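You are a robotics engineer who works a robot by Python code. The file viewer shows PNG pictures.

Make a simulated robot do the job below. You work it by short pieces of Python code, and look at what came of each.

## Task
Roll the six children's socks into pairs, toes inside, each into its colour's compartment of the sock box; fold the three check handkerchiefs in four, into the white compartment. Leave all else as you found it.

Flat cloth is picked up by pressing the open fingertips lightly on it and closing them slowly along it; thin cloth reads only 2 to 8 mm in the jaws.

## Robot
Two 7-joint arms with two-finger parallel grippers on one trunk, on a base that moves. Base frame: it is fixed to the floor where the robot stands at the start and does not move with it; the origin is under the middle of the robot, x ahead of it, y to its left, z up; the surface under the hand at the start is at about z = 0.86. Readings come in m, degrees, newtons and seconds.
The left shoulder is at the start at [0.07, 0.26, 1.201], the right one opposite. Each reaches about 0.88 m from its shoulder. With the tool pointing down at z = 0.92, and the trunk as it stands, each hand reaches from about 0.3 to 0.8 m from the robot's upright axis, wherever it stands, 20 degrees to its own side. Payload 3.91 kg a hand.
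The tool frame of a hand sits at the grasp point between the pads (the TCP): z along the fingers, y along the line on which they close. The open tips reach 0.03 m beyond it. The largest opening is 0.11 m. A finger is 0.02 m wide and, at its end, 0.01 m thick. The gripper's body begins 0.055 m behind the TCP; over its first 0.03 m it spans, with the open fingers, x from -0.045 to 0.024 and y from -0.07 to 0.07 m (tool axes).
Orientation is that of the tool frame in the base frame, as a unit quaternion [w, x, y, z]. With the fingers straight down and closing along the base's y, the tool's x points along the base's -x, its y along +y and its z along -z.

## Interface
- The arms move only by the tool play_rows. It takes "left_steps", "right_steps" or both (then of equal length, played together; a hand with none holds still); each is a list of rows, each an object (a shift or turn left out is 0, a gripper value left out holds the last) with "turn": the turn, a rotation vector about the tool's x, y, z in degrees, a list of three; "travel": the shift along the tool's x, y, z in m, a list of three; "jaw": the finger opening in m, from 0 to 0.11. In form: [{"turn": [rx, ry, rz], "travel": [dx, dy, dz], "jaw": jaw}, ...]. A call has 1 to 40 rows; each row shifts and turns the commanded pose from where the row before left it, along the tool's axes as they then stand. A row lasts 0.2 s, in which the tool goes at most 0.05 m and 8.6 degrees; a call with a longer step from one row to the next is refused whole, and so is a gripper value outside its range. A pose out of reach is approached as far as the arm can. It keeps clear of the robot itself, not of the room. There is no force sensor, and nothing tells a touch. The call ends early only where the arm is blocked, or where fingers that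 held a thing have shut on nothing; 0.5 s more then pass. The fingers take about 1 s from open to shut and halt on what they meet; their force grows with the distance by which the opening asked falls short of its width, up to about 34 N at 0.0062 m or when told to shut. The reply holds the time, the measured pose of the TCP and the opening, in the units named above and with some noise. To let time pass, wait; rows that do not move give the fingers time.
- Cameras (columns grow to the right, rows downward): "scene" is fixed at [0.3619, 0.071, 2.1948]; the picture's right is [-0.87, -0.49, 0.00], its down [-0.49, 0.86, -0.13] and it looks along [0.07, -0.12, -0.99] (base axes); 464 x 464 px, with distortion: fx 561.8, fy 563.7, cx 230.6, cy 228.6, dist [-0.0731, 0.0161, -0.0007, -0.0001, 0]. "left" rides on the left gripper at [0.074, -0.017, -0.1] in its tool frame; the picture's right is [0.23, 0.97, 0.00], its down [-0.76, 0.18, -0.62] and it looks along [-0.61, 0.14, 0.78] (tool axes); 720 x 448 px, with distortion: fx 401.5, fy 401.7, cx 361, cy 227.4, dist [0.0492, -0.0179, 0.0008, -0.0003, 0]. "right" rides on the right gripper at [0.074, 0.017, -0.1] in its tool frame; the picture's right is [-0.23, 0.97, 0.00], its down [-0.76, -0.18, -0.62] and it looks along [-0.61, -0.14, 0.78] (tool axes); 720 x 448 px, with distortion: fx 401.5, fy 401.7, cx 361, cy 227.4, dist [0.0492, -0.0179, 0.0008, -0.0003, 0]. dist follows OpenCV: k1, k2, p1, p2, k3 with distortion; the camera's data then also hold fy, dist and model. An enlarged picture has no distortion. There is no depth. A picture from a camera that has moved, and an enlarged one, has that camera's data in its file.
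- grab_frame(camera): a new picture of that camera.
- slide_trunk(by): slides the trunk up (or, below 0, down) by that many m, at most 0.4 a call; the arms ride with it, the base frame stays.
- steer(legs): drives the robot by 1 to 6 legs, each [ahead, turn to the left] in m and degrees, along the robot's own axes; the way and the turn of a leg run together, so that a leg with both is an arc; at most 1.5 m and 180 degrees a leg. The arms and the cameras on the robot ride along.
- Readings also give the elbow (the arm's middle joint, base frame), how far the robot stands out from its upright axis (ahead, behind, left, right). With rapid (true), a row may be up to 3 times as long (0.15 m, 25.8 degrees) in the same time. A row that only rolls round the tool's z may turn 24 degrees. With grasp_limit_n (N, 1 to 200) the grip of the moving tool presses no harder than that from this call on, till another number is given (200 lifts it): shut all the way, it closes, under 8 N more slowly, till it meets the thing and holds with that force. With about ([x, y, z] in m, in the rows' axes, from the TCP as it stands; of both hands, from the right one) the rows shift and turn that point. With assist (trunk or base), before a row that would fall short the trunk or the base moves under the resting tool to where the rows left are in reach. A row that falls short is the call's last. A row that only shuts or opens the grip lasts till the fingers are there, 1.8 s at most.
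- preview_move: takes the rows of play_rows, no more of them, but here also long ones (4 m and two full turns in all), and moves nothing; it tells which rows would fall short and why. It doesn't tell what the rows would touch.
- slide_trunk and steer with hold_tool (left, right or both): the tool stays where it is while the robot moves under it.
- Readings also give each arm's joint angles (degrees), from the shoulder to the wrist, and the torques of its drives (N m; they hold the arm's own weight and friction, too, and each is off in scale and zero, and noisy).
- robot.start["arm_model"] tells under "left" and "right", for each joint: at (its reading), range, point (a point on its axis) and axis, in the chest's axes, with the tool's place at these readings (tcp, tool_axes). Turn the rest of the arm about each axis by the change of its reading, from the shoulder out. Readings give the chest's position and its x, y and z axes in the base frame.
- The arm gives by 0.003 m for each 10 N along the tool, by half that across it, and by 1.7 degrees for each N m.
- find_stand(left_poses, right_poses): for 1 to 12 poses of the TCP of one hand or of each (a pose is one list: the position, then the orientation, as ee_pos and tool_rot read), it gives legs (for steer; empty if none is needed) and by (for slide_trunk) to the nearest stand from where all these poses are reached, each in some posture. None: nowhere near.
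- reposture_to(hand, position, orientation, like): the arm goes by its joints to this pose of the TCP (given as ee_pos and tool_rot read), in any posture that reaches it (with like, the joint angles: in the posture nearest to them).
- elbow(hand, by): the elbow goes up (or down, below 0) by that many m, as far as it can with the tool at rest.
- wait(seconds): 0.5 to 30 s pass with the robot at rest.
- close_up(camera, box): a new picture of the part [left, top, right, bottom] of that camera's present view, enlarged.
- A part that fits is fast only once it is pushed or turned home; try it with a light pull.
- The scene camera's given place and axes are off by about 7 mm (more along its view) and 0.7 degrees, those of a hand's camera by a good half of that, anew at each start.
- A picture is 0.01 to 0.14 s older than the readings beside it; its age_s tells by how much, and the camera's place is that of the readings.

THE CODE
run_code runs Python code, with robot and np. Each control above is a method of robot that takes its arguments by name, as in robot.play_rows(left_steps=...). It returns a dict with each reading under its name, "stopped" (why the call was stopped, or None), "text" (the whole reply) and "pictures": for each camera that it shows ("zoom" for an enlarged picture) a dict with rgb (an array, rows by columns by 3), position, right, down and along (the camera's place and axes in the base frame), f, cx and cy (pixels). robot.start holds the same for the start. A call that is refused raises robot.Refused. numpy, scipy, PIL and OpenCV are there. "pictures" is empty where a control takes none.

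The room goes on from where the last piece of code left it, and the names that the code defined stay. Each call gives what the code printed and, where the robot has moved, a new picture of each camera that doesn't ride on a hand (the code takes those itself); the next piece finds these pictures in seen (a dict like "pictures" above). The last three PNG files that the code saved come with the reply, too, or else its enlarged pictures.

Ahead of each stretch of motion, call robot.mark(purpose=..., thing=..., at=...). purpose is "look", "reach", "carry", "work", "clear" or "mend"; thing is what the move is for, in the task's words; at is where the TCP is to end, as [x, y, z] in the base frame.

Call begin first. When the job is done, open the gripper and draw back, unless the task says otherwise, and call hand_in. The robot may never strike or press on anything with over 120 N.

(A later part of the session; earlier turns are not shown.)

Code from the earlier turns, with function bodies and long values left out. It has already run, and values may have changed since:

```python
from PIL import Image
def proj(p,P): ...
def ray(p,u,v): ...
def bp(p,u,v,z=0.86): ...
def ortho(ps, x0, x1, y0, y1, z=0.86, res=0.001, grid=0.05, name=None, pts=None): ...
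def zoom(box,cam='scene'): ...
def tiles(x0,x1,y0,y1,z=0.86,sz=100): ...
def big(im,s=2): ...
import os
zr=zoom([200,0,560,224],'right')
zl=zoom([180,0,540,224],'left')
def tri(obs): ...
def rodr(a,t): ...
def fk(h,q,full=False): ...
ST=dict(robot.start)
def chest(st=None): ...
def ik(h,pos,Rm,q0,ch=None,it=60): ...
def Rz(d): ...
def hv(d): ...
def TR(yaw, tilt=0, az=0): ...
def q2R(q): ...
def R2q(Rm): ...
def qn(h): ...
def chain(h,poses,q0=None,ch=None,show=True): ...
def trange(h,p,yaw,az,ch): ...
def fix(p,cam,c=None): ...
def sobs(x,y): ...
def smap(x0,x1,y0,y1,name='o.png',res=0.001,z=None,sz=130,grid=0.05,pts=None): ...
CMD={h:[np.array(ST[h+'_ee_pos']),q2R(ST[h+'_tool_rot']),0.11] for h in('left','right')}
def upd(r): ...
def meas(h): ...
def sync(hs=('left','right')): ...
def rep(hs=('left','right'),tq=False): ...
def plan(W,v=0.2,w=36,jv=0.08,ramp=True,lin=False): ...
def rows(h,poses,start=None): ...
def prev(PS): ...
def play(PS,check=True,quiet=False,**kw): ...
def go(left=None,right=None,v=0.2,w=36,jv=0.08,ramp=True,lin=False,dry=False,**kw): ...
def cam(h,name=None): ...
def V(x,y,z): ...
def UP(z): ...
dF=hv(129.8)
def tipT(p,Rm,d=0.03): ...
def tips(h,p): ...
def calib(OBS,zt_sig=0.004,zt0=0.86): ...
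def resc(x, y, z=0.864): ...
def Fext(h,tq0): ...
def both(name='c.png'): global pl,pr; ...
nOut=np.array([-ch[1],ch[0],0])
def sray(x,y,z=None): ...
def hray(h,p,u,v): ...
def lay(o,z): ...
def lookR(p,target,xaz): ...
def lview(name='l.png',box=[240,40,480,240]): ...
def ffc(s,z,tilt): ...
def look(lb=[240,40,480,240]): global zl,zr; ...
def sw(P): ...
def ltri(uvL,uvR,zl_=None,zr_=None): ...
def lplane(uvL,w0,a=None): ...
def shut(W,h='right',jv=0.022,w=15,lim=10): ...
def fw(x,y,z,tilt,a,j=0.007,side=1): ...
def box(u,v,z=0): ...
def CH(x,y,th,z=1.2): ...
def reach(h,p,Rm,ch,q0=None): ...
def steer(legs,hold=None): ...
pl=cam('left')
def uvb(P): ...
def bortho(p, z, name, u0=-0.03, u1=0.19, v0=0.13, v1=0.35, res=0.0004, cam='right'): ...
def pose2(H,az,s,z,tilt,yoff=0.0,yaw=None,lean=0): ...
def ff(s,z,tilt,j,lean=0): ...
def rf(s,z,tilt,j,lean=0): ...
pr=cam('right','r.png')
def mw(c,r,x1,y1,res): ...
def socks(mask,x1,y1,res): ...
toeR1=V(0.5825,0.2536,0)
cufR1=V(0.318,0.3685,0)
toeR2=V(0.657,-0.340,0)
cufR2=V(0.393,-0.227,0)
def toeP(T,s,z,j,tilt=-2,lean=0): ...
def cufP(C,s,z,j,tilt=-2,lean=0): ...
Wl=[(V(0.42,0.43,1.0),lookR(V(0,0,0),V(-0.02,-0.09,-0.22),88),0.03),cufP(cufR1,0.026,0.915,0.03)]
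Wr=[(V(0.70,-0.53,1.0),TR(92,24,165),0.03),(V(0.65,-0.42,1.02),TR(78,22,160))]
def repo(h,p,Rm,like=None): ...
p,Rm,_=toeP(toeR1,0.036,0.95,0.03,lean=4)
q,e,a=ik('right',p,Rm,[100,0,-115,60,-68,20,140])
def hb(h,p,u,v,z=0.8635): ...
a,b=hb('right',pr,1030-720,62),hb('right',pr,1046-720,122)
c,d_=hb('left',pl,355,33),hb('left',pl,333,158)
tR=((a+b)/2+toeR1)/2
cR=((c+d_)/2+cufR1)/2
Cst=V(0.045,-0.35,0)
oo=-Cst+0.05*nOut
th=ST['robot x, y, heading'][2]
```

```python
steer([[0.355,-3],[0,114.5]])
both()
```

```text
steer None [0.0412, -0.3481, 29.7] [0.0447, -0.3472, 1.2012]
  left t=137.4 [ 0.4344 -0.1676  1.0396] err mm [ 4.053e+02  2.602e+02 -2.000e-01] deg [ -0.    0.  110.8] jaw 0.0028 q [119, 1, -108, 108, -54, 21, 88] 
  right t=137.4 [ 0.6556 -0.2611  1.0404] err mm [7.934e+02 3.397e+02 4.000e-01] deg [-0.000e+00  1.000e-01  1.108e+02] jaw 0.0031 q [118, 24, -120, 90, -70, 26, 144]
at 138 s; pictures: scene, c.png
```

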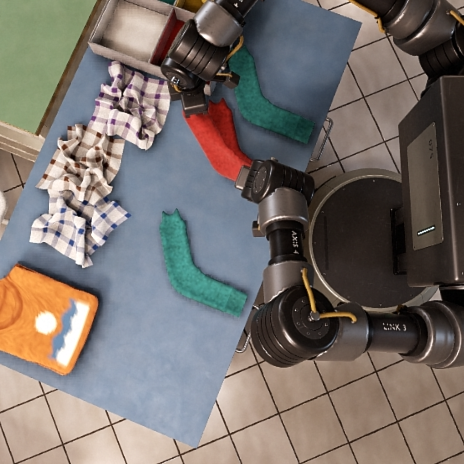

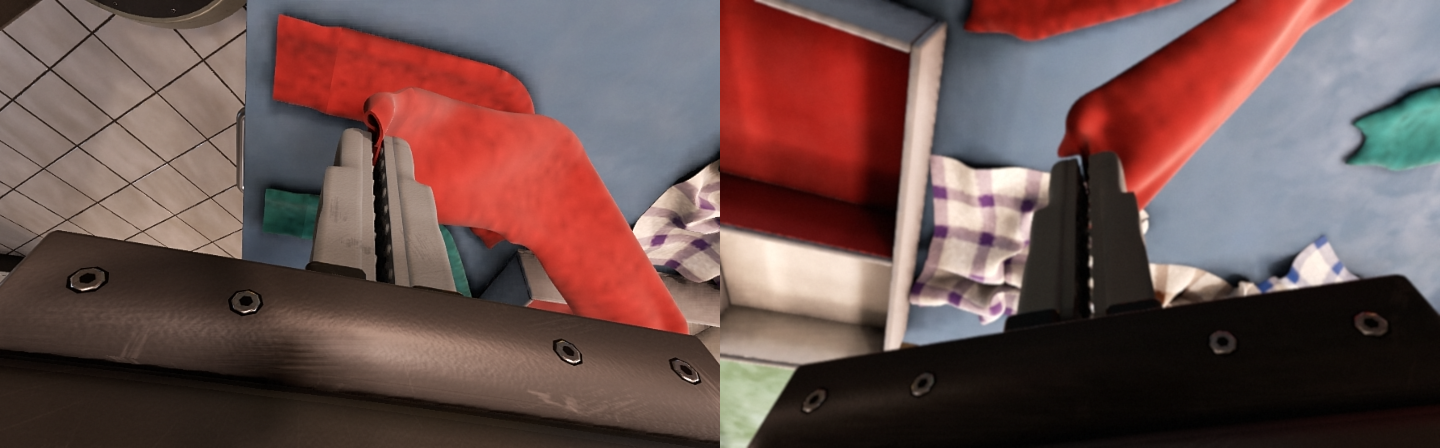

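```python
c,d_=hb('left',pl,279,15),hb('left',pl,274,99);print(c,d_,(c+d_)/2,cufR2)
print('rim corner',uvb(hb('right',pr,945-720,24,0.917)),'toe',hb('right',pr,966-720,28))
def lay2(T,C,o,z,lr=0,ll=10): return cufP(C+o*nOut,0.026,z,0.003,lean=ll)[:2],toeP(T+o*nOut,0.036,z,0.003,lean=lr)[:2]
W=[lay2(toeR2,cufR2,0.046,0.93),lay2(toeR2,cufR2,0.026,0.897),lay2(toeR2,cufR2,-0.002,0.874)]
go(left=[w[0] for w in W],right=[w[1] for w in W],v=0.09)
both()
```

```text
[ 0.38666434 -0.19973627  0.8635    ] [ 0.39471842 -0.25727242  0.8635    ] [ 0.39069138 -0.22850434  0.8635    ] [ 0.393 -0.227  0.   ]
rim corner [-0.0167 -0.0077] toe [ 0.66691606 -0.33030971  0.8635    ]
  left t=140.7 [ 0.4137 -0.2205  0.9032] err mm [-1.  -0.  -0.3] deg [-0.1 -0.1  0. ] jaw 0.0028 q [104, -8, -114, 107, -51, 3, 93] [19.15, 0.78, 6.59, -0.3, 0.49, -0.46, -0.01]
  right t=140.7 [ 0.6342 -0.316   0.9039] err mm [-0.5  0.1 -0. ] deg [-0.  -0.1  0.2] jaw 0.0031 q [105, 33, -123, 101, -62, 8, 147] [19.7, -1.24, 7.57, -2.02, 0.24, 0.17, 0.19]
at 141 s; pictures: scene, c.png
```

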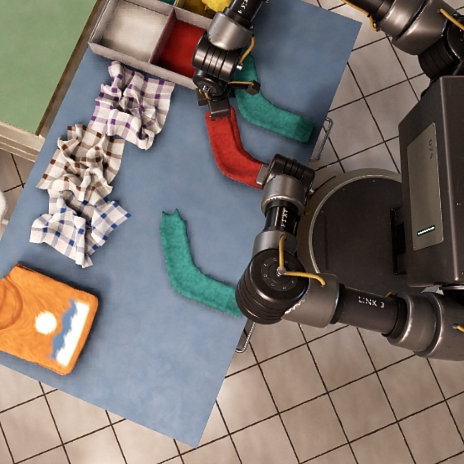

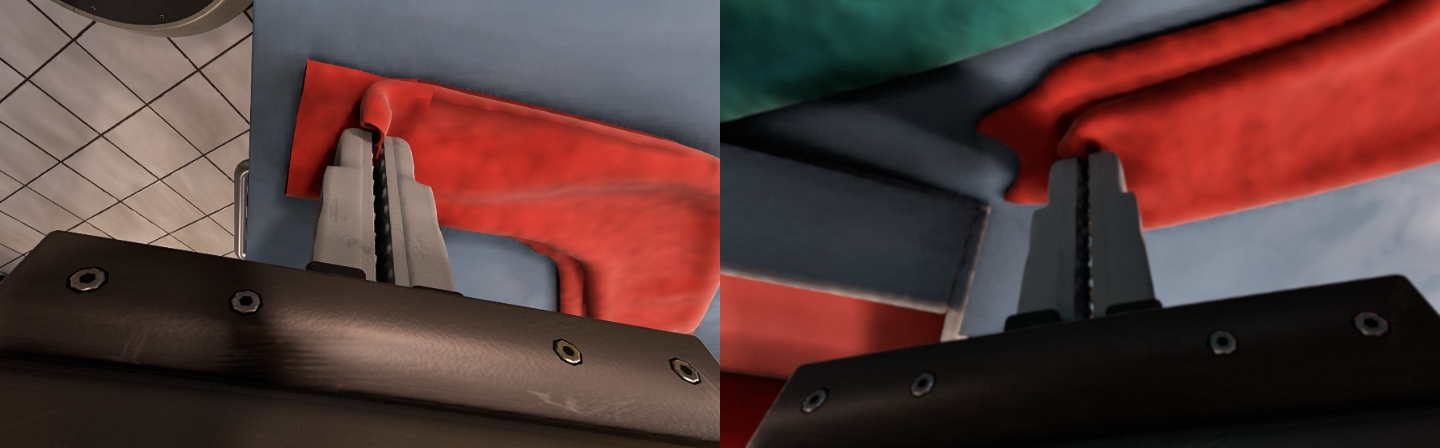

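```python
M=smap(0.38,0.70,-0.40,-0.14,res=0.0005,sz=80,grid=0.02,z=0.866)
H=toeR2;az=129.8
ortho([fix(pr,'right')],0.54,0.72,-0.40,-0.18,z=0.864,res=0.0004,grid=0.02,name='b.png');
print('box corner',sw(hb('right',pr,990-720,207,0.861)),'horns',sw(hb('right',pr,978-720,124)),sw(hb('right',pr,1005-720,199)),'notch',sw(hb('right',pr,1018-720,165)))
```

```text
box corner [-0.0111  0.0089] horns [-0.0008 -0.0285] [-0.0027  0.0051] notch [ 0.0078 -0.0088]
at 141 s; pictures: o.png, b.png
```

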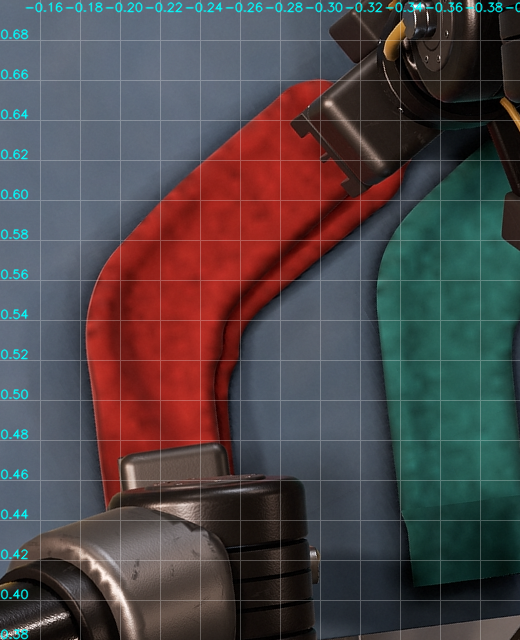

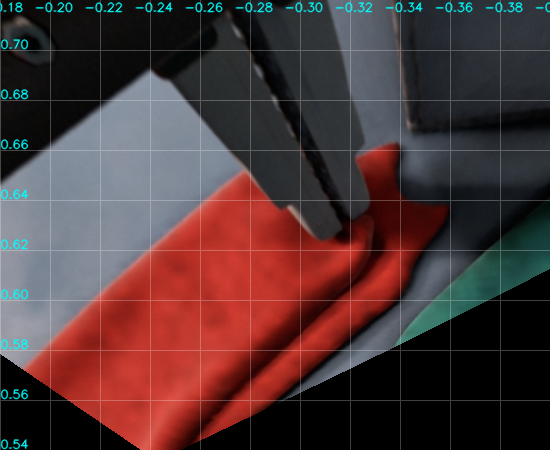

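```python
H=toeR2-0.0115*hv(39.8)-0.002*dF;az=129.8
go(right=[toeP(H+0.006*hv(39.8),0.035,0.888,0.003)[:2],toeP(H,0.035,0.873,0.003)[:2]],v=0.05,quiet=True)
robot.mark(purpose='clear',thing='red sock',at=toeP(H,0.035,0.88,0.033)[0].tolist())
CMD['left'][2]=CMD['right'][2]=0.003
go(left=[cufP(cufR2-0.002*nOut,0.028,0.876,0.036,lean=10)],right=[toeP(H,0.036,0.875,0.036,tilt=0)],jv=0.05,ramp=False,grasp_limit_n=200)
both()
```

```text
left t=143.4 [ 0.4002 -0.2226  0.9052] err mm [-0.1 -0.2  0.3] deg [-0.  -0.1 -0.1] jaw 0.0356 q [104, -8, -114, 110, -51, 2, 95] [18.39, 1.0, 6.58, -0.58, 0.31, -0.51, 0.01]
  right t=143.4 [ 0.6377 -0.3356  0.905 ] err mm [-0.2 -0.5  0. ] deg [ 0.1 -0.1  0.1] jaw 0.0364 q [106, 34, -125, 103, -62, 7, 147] [19.11, -1.72, 6.9, -1.56, 0.15, 0.14, 0.14]
at 143 s; pictures: scene, c.png
```

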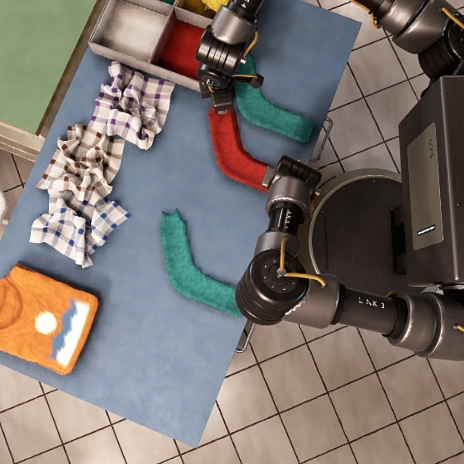

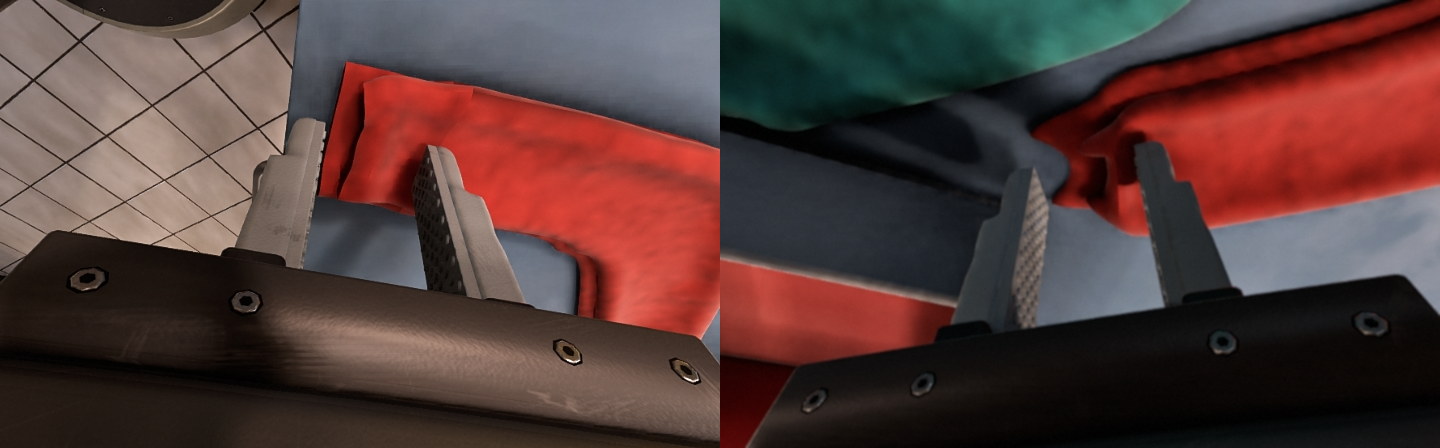

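```python
def viewR(h,p,target,xaz,px=(385,105)):
    sg=1 if h=='left' else -1
    cpos=np.array([0.074,-0.017*sg,-0.1]);al=np.array([-0.61,0.14*sg,0.78]);ri=np.array([0.23*sg,0.97,0]);dn=np.array([-0.76,0.18*sg,-0.62])
    r=al+(px[0]-361)/401.5*ri+(px[1]-227)/401.5*dn;r/=np.linalg.norm(r)
    Rm=lookR(p,target,xaz)
    for _ in range(10):
        t=np.asarray(target)-(p+Rm@cpos);t/=np.linalg.norm(t);c=Rm@r;ax=np.cross(c,t);s=np.linalg.norm(ax)
        if s<1e-6:break
        Rm=rodr(ax/s,np.arcsin(s))@Rm
    return Rm
def lzoom(P,hw=70,name=None,h='left'):
    p=cam(h);c=proj(fix(p,h),np.asarray(P));hh=hw*0.625
    x0=np.clip(c[0]-hw,0,720-2*hw);y0=np.clip(c[1]-hh,0,448-2*hh)
    z=zoom([x0,y0,x0+2*hw,y0+2*hh],h)
    if name: Image.fromarray(z['rgb'][::-1,::-1]).save(name)
    return z
def look(P=None,hw=62,name='a.png'):
    global zl,zr
    if P is None:
        P=CMD['right'][0]+0.03*CMD['right'][1][:,2];P[2]=0.882
    zl=lzoom(P,hw);zr=zoom([200,20,520,260],'right');Image.fromarray(np.hstack([zl['rgb'][::-1,::-1][:450],zr['rgb'][:450]])).save(name)
pv=V(0.55,0.03,0.99);Rv=viewR('left',pv,V(0.55,-0.27,0.88),90);print(Rv.round(2))
YAW=None
robot.mark(purpose='reach',thing='red socks',at=ff(0.04,0.862,-3,0.036)[0].tolist())
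Wl=[(V(0.42,-0.17,0.97),TR(-85,15,97),0.06),(pv,Rv,0.11)]
Wr=[ff(0.041,0.873,-2,0.036),ff(0.041,0.8622,-3,0.036)]
go(left=Wl,right=Wr)
look(name='b.png')
shut([ff(0.041,0.8627,-4,0.02),ff(0.041,0.8632,-4,0.004)],lim=12)
look()
```

```text
[[ 0.03  0.99 -0.13]
 [ 0.57 -0.13 -0.81]
 [-0.82 -0.05 -0.57]]
  left t=145.8 [0.5498 0.0303 0.9904] err mm [-0.2  0.3  0.4] deg [ 0.  -0.1 -0.3] jaw 0.11 q [94, 4, -132, 36, -30, 92, 39] [26.36, -0.93, 3.5, -3.2, 0.57, 0.2, 0.01]
  right t=145.8 [ 0.6355 -0.3324  0.893 ] err mm [-0.2  0.   1.8] deg [ 0.2 -0.   0.1] jaw 0.0364 q [104, 35, -124, 102, -60, 8, 145] [17.44, -0.58, 7.36, -2.23, 0.29, 0.27, 0.11]
  right t=148.1 [ 0.6255 -0.32    0.894 ] err mm [-0.3  0.5  1. ] deg [ 0.1  0.2 -0. ] jaw 0.005 q [103, 34, -123, 103, -60, 8, 147] [18.73, -0.52, 6.58, -1.98, 0.21, 0.14, 0.22]
at 148 s; pictures: scene, b.png, a.png
```

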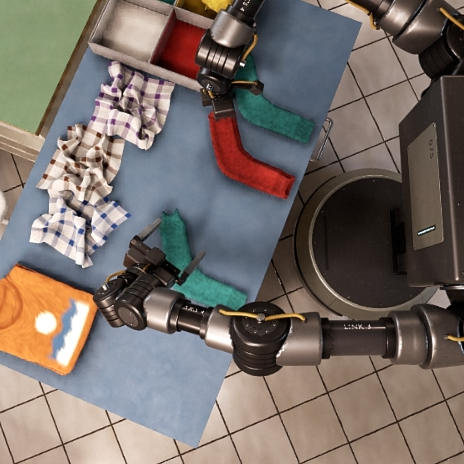

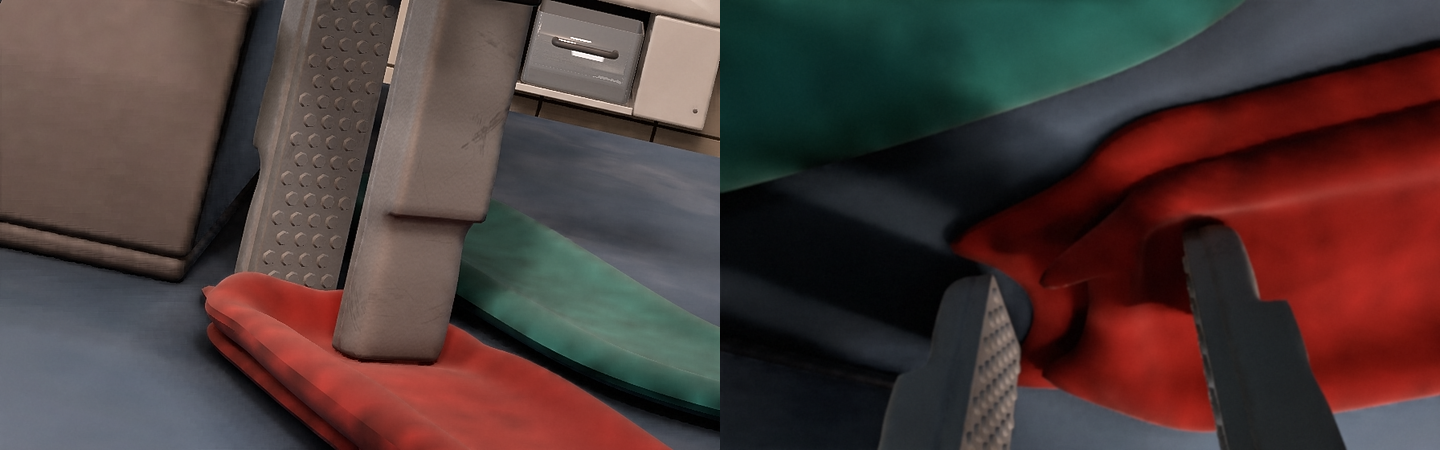

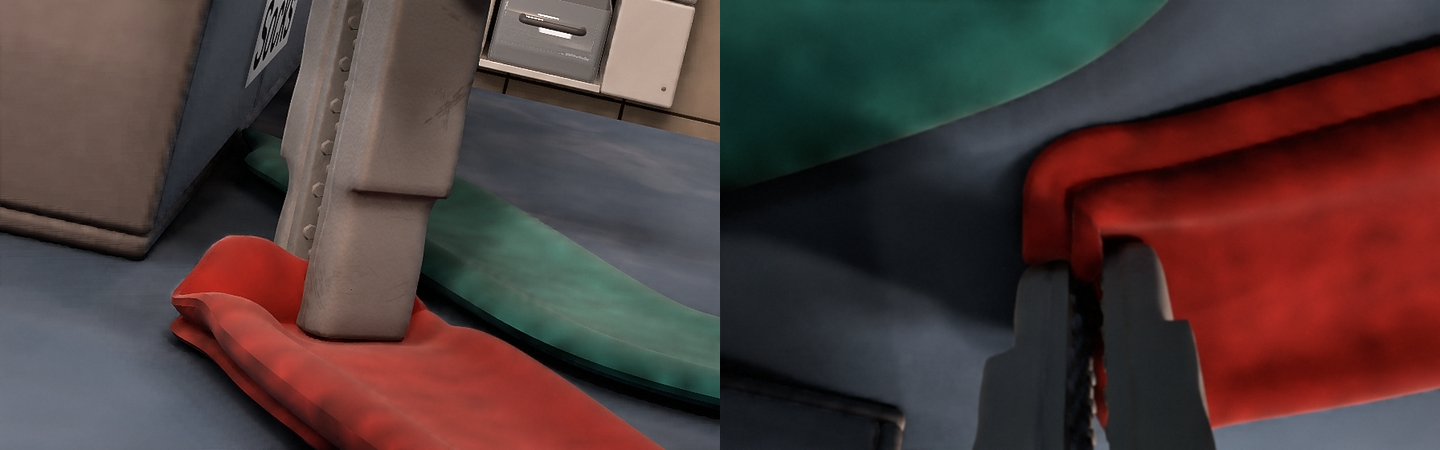

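```python
j=0.005
def ffc(s,z,tilt,lean=0): return ff(s,z,tilt,j,lean)[:2]
robot.mark(purpose='work',thing='red socks',at=ffc(0.102,0.877,42)[0].tolist())
W=[ffc(0.046,0.884,10),ffc(0.068,0.896,28),ffc(0.090,0.890,38),ffc(0.102,0.877,42)]
go(right=W,v=0.08,w=32)
look(name='b.png')
CMD['right'][2]=0.005
go(right=[rf(0.103,0.881,33,0.013),rf(0.108,0.878,10,0.024),rf(0.112,0.888,5,0.028)],v=0.05,w=28,jv=0.03,grasp_limit_n=200)
look()
```

```text
PREVIEW 10 right hand would fall short: row 8, 9 (row 8: joint 5, 7 at its end (1 is at the shoulder); short by 0.004 m and 1.0 degrees; the last pose is in reach with the trunk moved by -0.1 m; with assist the robot looks for a place from which the rows are in reach)
Traceback (most recent call last):
  File "code76", line 6, in <module>
    go(right=W,v=0.08,w=32)
    ~~^^^^^^^^^^^^^^^^^^^^^
  File "code8", line 71, in go
    return play(PS,**kw)
  File "code8", line 57, in play
    if 'fall short' in t: print('PREVIEW',n,t);raise RuntimeError('short')
                                               ^^^^^^^^^^^^^^^^^^^^^^^^^^^
RuntimeError: short
at 148 s; pictures: scene
```

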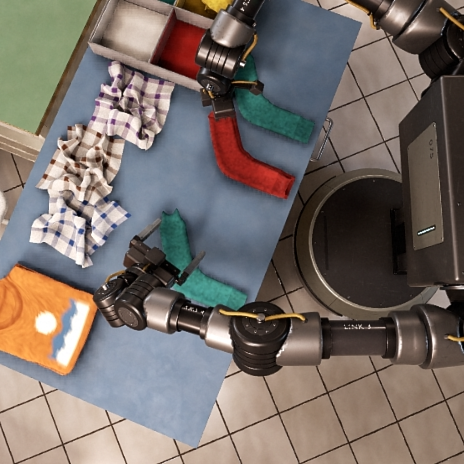

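```python
W=[ffc(0.046,0.884,10),ffc(0.068,0.896,25),ffc(0.090,0.890,33),ffc(0.102,0.877,36)]
go(right=W,v=0.08,w=32)
look(name='b.png')
CMD['right'][2]=0.005
go(right=[rf(0.103,0.881,28,0.013),rf(0.108,0.878,8,0.024),rf(0.112,0.888,4,0.028)],v=0.05,w=28,jv=0.03,grasp_limit_n=200)
look()
```

```text
PREVIEW 9 right hand would fall short: row 9 (row 9: joint 5, 7 at its end (1 is at the shoulder); short by 0.008 m and 1.0 degrees; the last pose is in reach with the trunk moved by 0.05 m; with assist the robot looks for a place from which the rows are in reach)
Traceback (most recent call last):
  File "code77", line 3, in <module>
    go(right=W,v=0.08,w=32)
    ~~^^^^^^^^^^^^^^^^^^^^^
  File "code8", line 71, in go
    return play(PS,**kw)
  File "code8", line 57, in play
    if 'fall short' in t: print('PREVIEW',n,t);raise RuntimeError('short')
                                               ^^^^^^^^^^^^^^^^^^^^^^^^^^^
RuntimeError: short
at 148 s; pictures: scene
```

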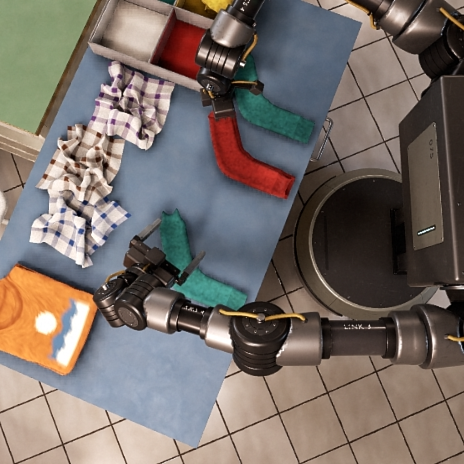

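```python
def maxtilt(s,ch,lean=0,dy=0):
    q=qn('right');best=None
    for t in range(0,61,4):
        p,Rm=pose2(H,az+dy,s,0.878,t,0,None,lean)
        q,e,a=ik('right',p,Rm,q,ch,it=40)
        if e>0.002 or a>1:break
        best=t
    return best
for th in(29.7,20,12):
    for dz in(-0.1,0,0.1,0.18):
        ch=CH(0.0447,-0.347,th,1.2+dz)
        print(th,dz,[maxtilt(s,ch) for s in(0.10,0.14)],'lean+12',[maxtilt(s,ch,12) for s in(0.10,0.14)],'lean-12',[maxtilt(s,ch,-12) for s in(0.10,0.14)],'yaw+10',[maxtilt(s,ch,0,10) for s in(0.10,0.14)])
```

```text
29.7 -0.1 [24, 16] lean+12 [44, 44] lean-12 [8, None] yaw+10 [32, 20]
29.7 0 [24, 16] lean+12 [44, 40] lean-12 [8, 0] yaw+10 [24, 20]
29.7 0.1 [32, 24] lean+12 [40, 40] lean-12 [16, 12] yaw+10 [32, 24]
29.7 0.18 [44, 40] lean+12 [36, 36] lean-12 [28, 24] yaw+10 [44, 36]
20 -0.1 [40, 36] lean+12 [36, 28] lean-12 [28, 20] yaw+10 [44, 40]
20 0 [40, 36] lean+12 [32, 28] lean-12 [24, 16] yaw+10 [44, 36]
20 0.1 [40, 32] lean+12 [32, 28] lean-12 [36, 28] yaw+10 [44, 36]
20 0.18 [40, 32] lean+12 [28, 20] lean-12 [44, 36] yaw+10 [44, 36]
12 -0.1 [32, 24] lean+12 [20, 12] lean-12 [36, 32] yaw+10 [36, 32]
12 0 [32, 24] lean+12 [20, 12] lean-12 [36, 28] yaw+10 [36, 28]
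12 0.1 [28, 24] lean+12 [16, 12] lean-12 [36, 28] yaw+10 [36, 28]
12 0.18 [28, 24] lean+12 [8, 0] lean-12 [36, 32] yaw+10 [36, 28]
at 148 s; pictures: none, as the robot has not moved
```

```python
W=[ffc(0.046,0.884,10,1),ffc(0.068,0.896,25,3),ffc(0.090,0.890,34,6),ffc(0.102,0.877,38,7)]
go(right=W,v=0.08,w=32)
look(name='b.png')
CMD['right'][2]=0.005
go(right=[rf(0.103,0.881,30,0.013,6),rf(0.108,0.878,8,0.024,2),rf(0.112,0.888,4,0.028)],v=0.05,w=28,jv=0.03,grasp_limit_n=200)
look()
```

```text
right t=150.4 [ 0.5764 -0.2559  0.902 ] err mm [-0.1 -0.3 -0. ] deg [ 0.1 -0.2  0. ] jaw 0.005 q [104, -9, -138, 89, -80, 18, 169] [20.51, 2.28, 4.07, -3.52, -1.07, 0.11, 0.11]
  right t=152.5 [ 0.5675 -0.2505  0.9169] err mm [ 0.   0.  -0.1] deg [ 0.1  0.1 -0.1] jaw 0.0266 q [107, 18, -122, 106, -64, 8, 165] [20.85, 1.49, 6.37, -2.11, -0.11, 0.29, 0.17]
at 152 s; pictures: scene, b.png, a.png
```

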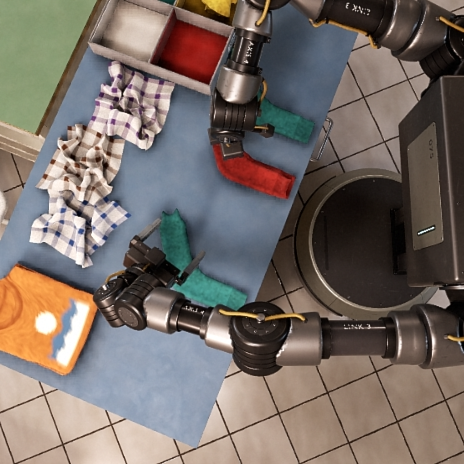

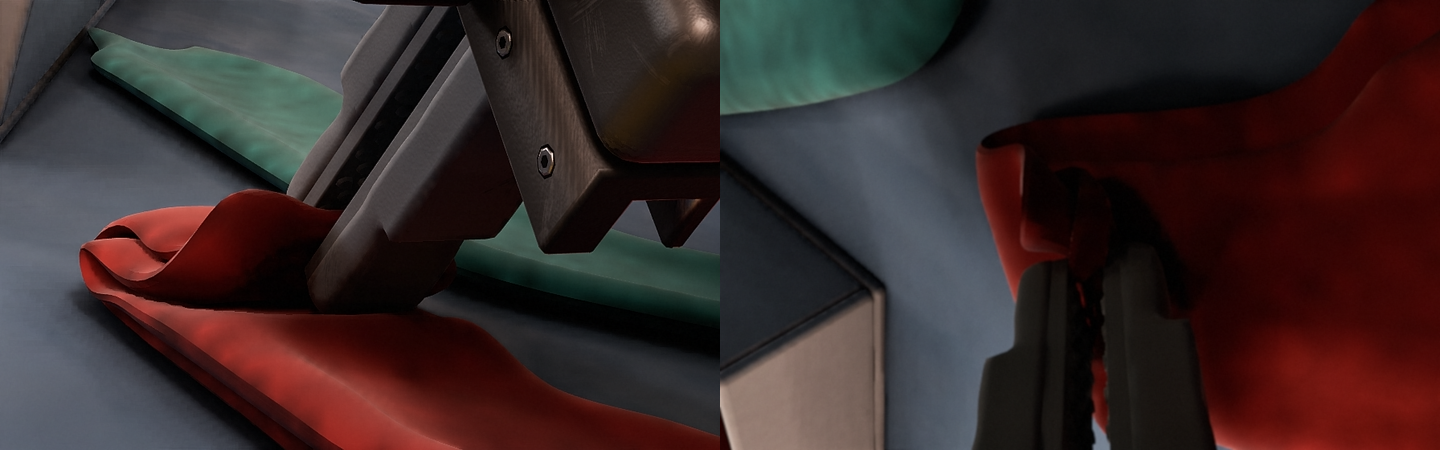

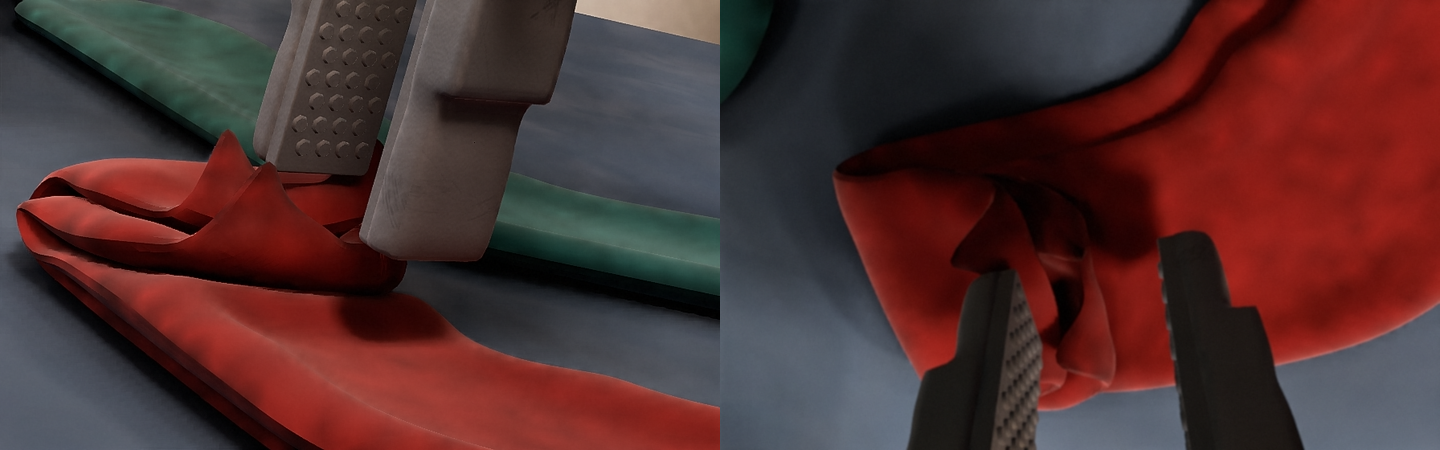

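```python
CMD['right'][2]=0.027
go(right=[rf(0.105,0.902,0,0.034),ff(0.106,0.906,-10,0.046)],v=0.07,w=30,jv=0.05)
look(P=H+0.10*dF+UP(0.875))
def fortho(name='b.png',z=0.872,s0=0.02,s1=0.24,w0=-0.09,w1=0.07,res=0.0004,src='right',grid=0.02):
    # ortho in roll axes: up=+s, left=-w
    def tf(q):
        q=dict(q);Rb=Rz(-az);q['position']=Rb@(q['position']-V(H[0],H[1],0))
        for k in('right','down','along'):q[k]=Rb@q[k]
        return q
    if src=='scene':
        c=H+(s0+s1)/2*hv(az);ps=[tf(fix(t,'scene')) for t in tiles(c[0]-0.16,c[0]+0.13,c[1]-0.16,c[1]+0.13,sz=80)]
    else: ps=[tf(fix(cam(src),src))]
    return ortho(ps,s0,s1,-w1,-w0,z=z,res=res,grid=grid,name=name)
fortho();fortho('c.png',src='left');
Image.fromarray(np.hstack([np.array(Image.open('b.png')),np.array(Image.open('c.png'))])).save('b.png');os.remove('c.png')
```

```text
right t=154.1 [ 0.5999 -0.289   0.9316] err mm [ 0.5 -0.1  0. ] deg [-0.  -0.2 -0.1] jaw 0.0456 q [107, 34, -121, 106, -57, 13, 152] [18.72, -0.97, 7.2, -2.75, 0.49, 0.25, 0.32]
at 154 s; pictures: scene, a.png, b.png
```

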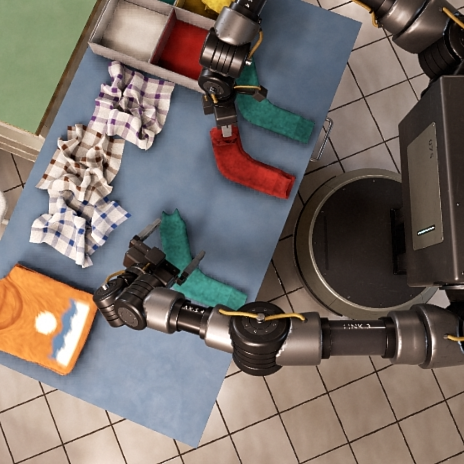

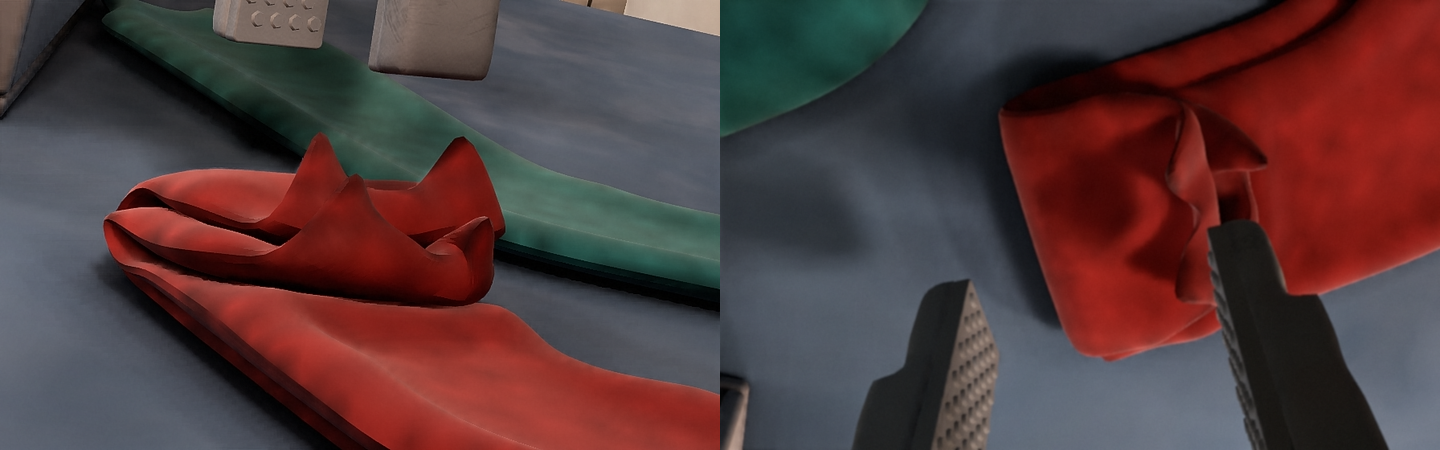

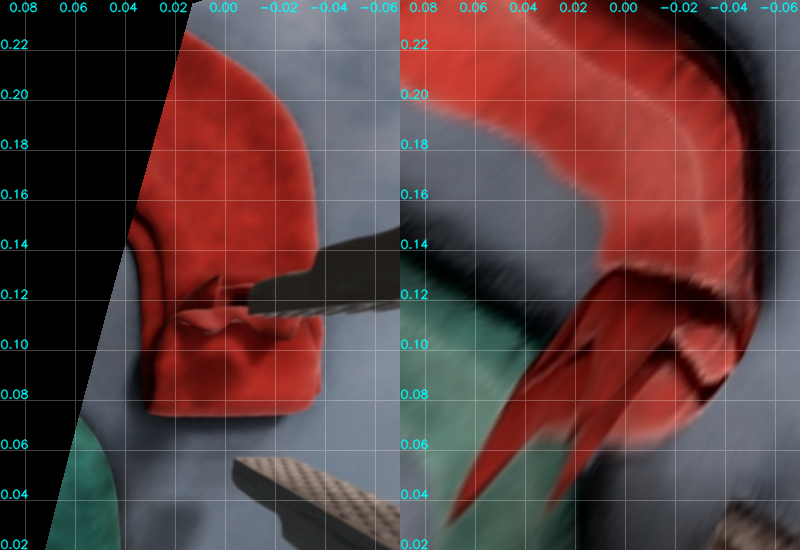

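```python
H=H+0.003*hv(az-90)
W=[ff(0.097,0.892,-10,0.042),ff(0.098,0.880,-10,0.042),ff(0.108,0.8745,-9,0.042),ff(0.109,0.8675,-8,0.042)]
go(right=W,v=0.06,w=25,jv=0.06)
look(P=H+0.10*dF+UP(0.875),name='b.png')
shut([ff(0.109,0.8678,-7,0.028),ff(0.109,0.8685,2,0.010)])
look()
```

```text
right t=155.4 [ 0.5979 -0.2829  0.8956] err mm [-0.1 -0.5  1.3] deg [ 0.1  0.2 -0.1] jaw 0.0417 q [103, 31, -122, 104, -56, 9, 152] [18.0, 0.35, 7.31, -1.36, 0.35, 0.11, 0.21]
  right t=159.0 [ 0.5838 -0.2658  0.9001] err mm [-0.7  0.5  1.4] deg [ 0.  -0.2 -0.1] jaw 0.0053 q [105, 22, -123, 105, -63, 6, 160] [19.63, 0.7, 4.92, -1.66, -0.18, 0.17, 0.27]
at 159 s; pictures: scene, b.png, a.png
```

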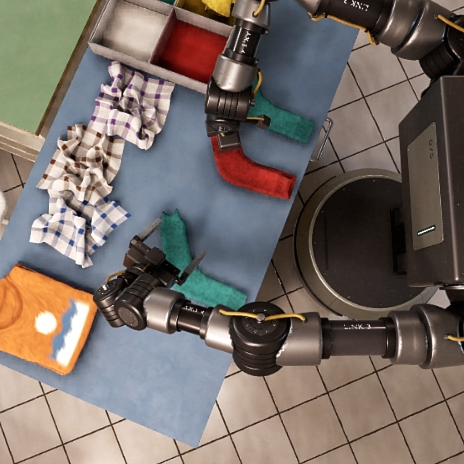

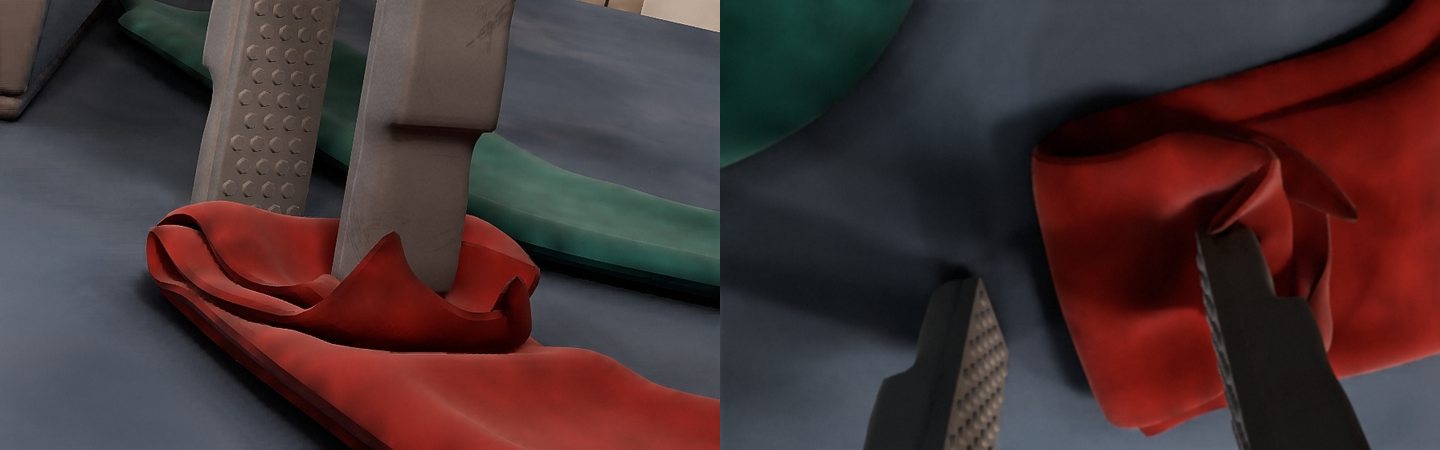

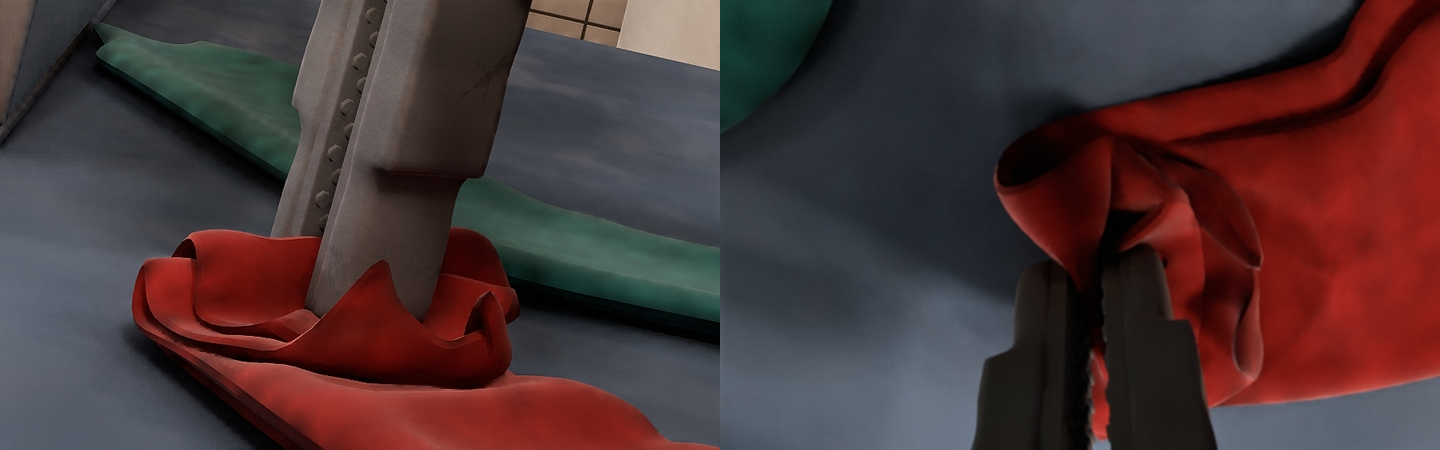

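```python
def fx(s,w,z,tilt,dy=0,lean=0,j=None,side=1):
    j=globals()['j'] if j is None else j
    return pose2(H+s*hv(az)+w*hv(az-90),az+dy,0,z,tilt,side*j/2,None if YAW is None else YAW+dy,lean)
j=0.0055
W=[fx(0.111,0,0.889,12,2,1),fx(0.127,-0.001,0.894,28,7,5),fx(0.144,-0.004,0.882,39,12,8)]
go(right=W,v=0.06,w=30)
look()
```

```text
right t=161.2 [ 0.5457 -0.2249  0.9073] err mm [-0.4  0.5  0.5] deg [ 0.2 -0.  -0.1] jaw 0.005 q [107, -16, -137, 92, -79, 16, 168] [19.51, 3.53, 3.77, -3.12, -1.1, 0.14, 0.28]
at 161 s; pictures: scene, a.png
```

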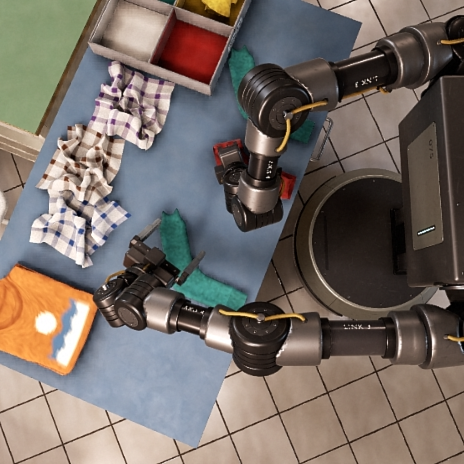

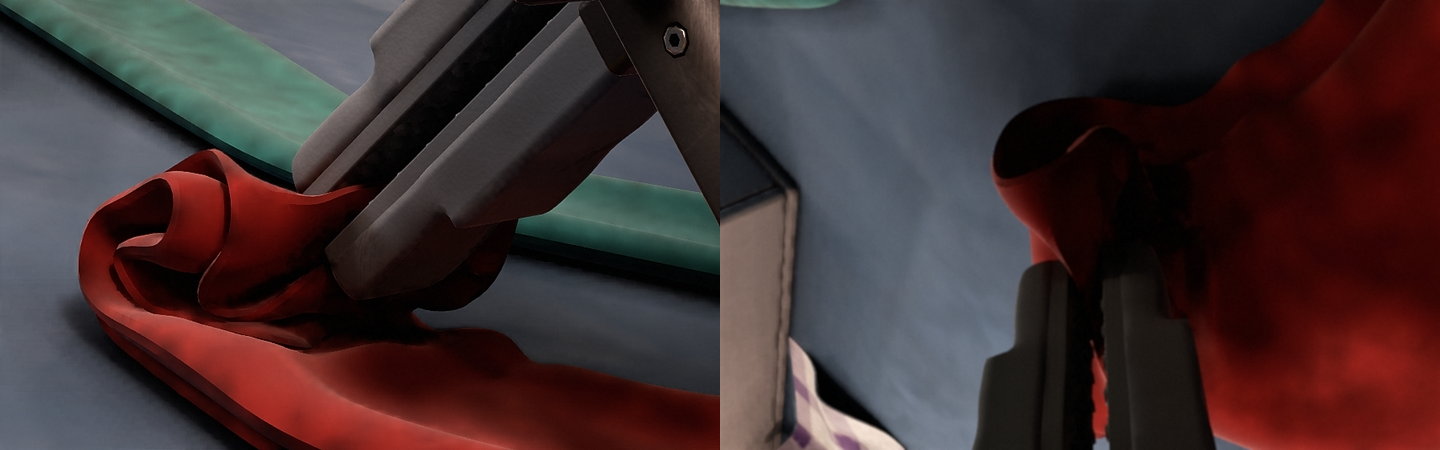

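```python
H=H+0.144*hv(az)-0.004*hv(az-90);az=az+12;CMD['right'][2]=0.0055
W=[rf(0.001,0.8885,31,0.014,6),rf(0.008,0.885,12,0.025,2),rf(0.013,0.878,-4,0.032),rf(0.014,0.8715,-8,0.032)]
go(right=W,v=0.05,w=30,jv=0.03,grasp_limit_n=200)
look(name='b.png')
go(right=[rf(0.013,0.886,-8,0.032)],v=0.03,quiet=True)
look()
```

```text
right t=163.9 [ 0.5369 -0.2232  0.9061] err mm [ 0.6 -0.2  2.7] deg [-0.1 -0.1  0. ] jaw 0.0322 q [104, 21, -120, 106, -56, 9, 152] [16.68, -0.83, 5.79, -1.24, 0.7, 0.3, 0.24]
at 165 s; pictures: scene, b.png, a.png
```

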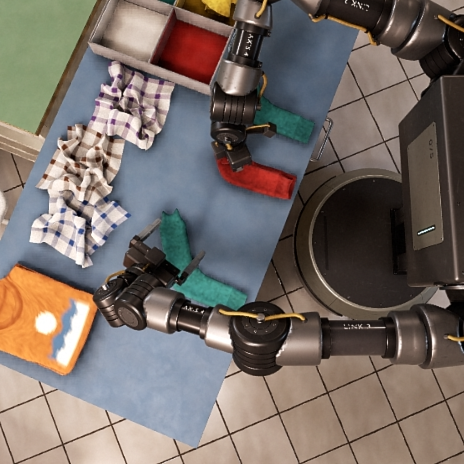

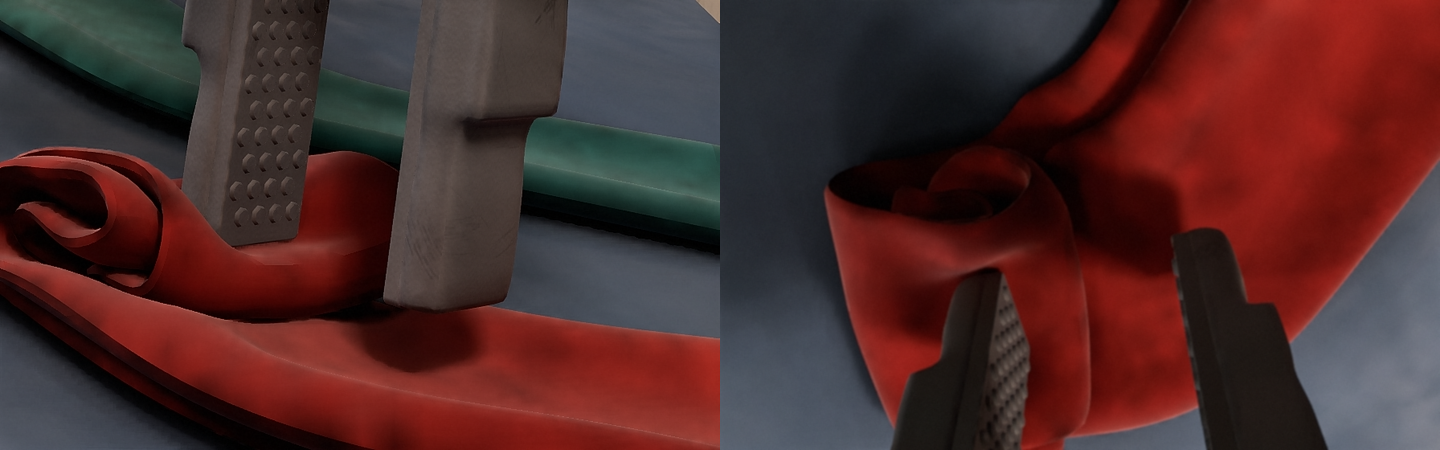

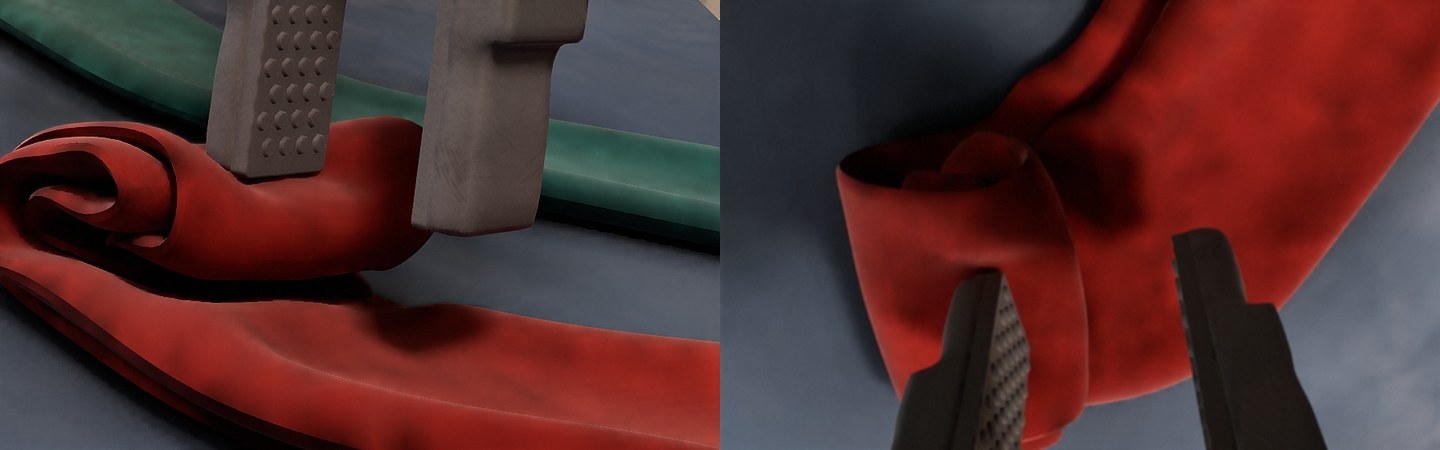

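```python
go(right=[rf(0.012,0.8935,-8,0.032)],v=0.02,quiet=True)
look(P=H+UP(0.882))
```

```text
at 166 s; pictures: scene, a.png
```

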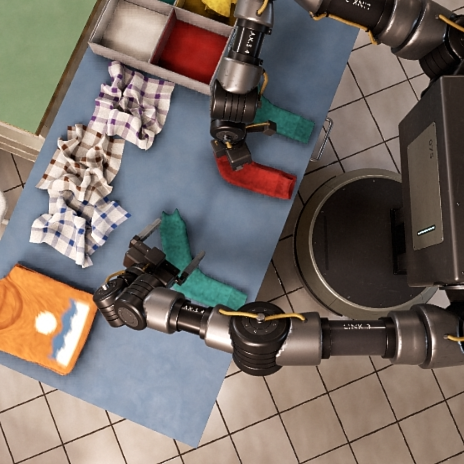

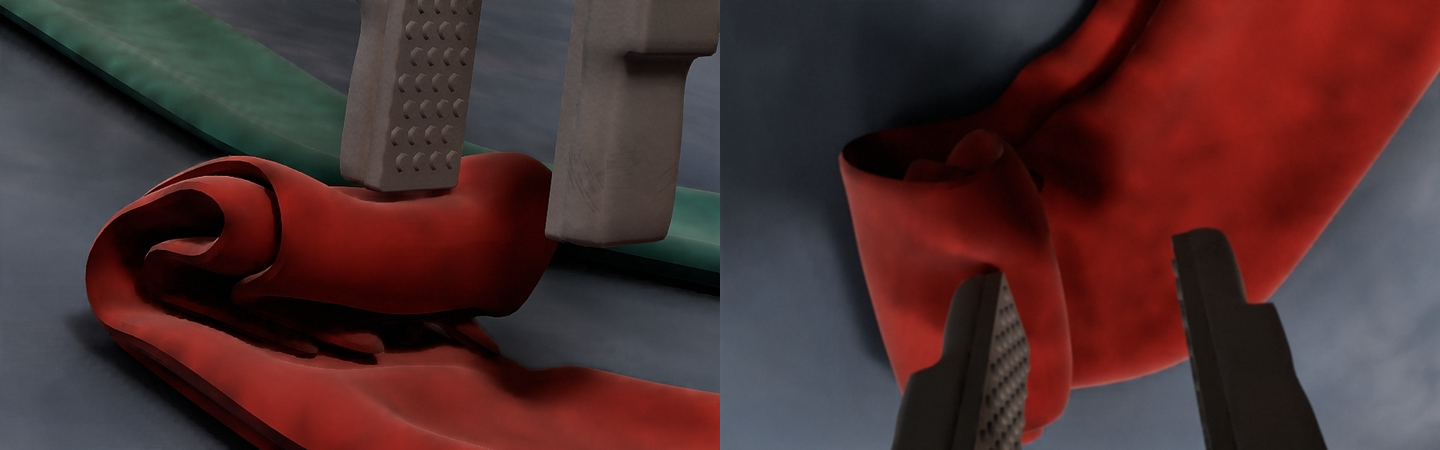

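```python
W=[rf(0.013,0.884,-18,0.024),rf(0.013,0.878,-24,0.016),rf(0.013,0.8775,-20,0.004)]
go(right=W,v=0.04,w=25,jv=0.025,quiet=True)
look(P=H+UP(0.882),name='b.png')
go(right=[ff(0.017,0.876,0,0.004),ff(0.017,0.8765,18,0.004,3)],v=0.04,w=30)
look(P=H+UP(0.882))
```

```text
right t=169.7 [ 0.5383 -0.222   0.9059] err mm [-0.   0.6  0.3] deg [0.  0.2 0. ] jaw 0.0059 q [107, 2, -126, 103, -71, 8, 164] [19.7, 2.25, 5.96, -2.08, -0.69, 0.2, 0.09]
at 170 s; pictures: scene, b.png, a.png
```

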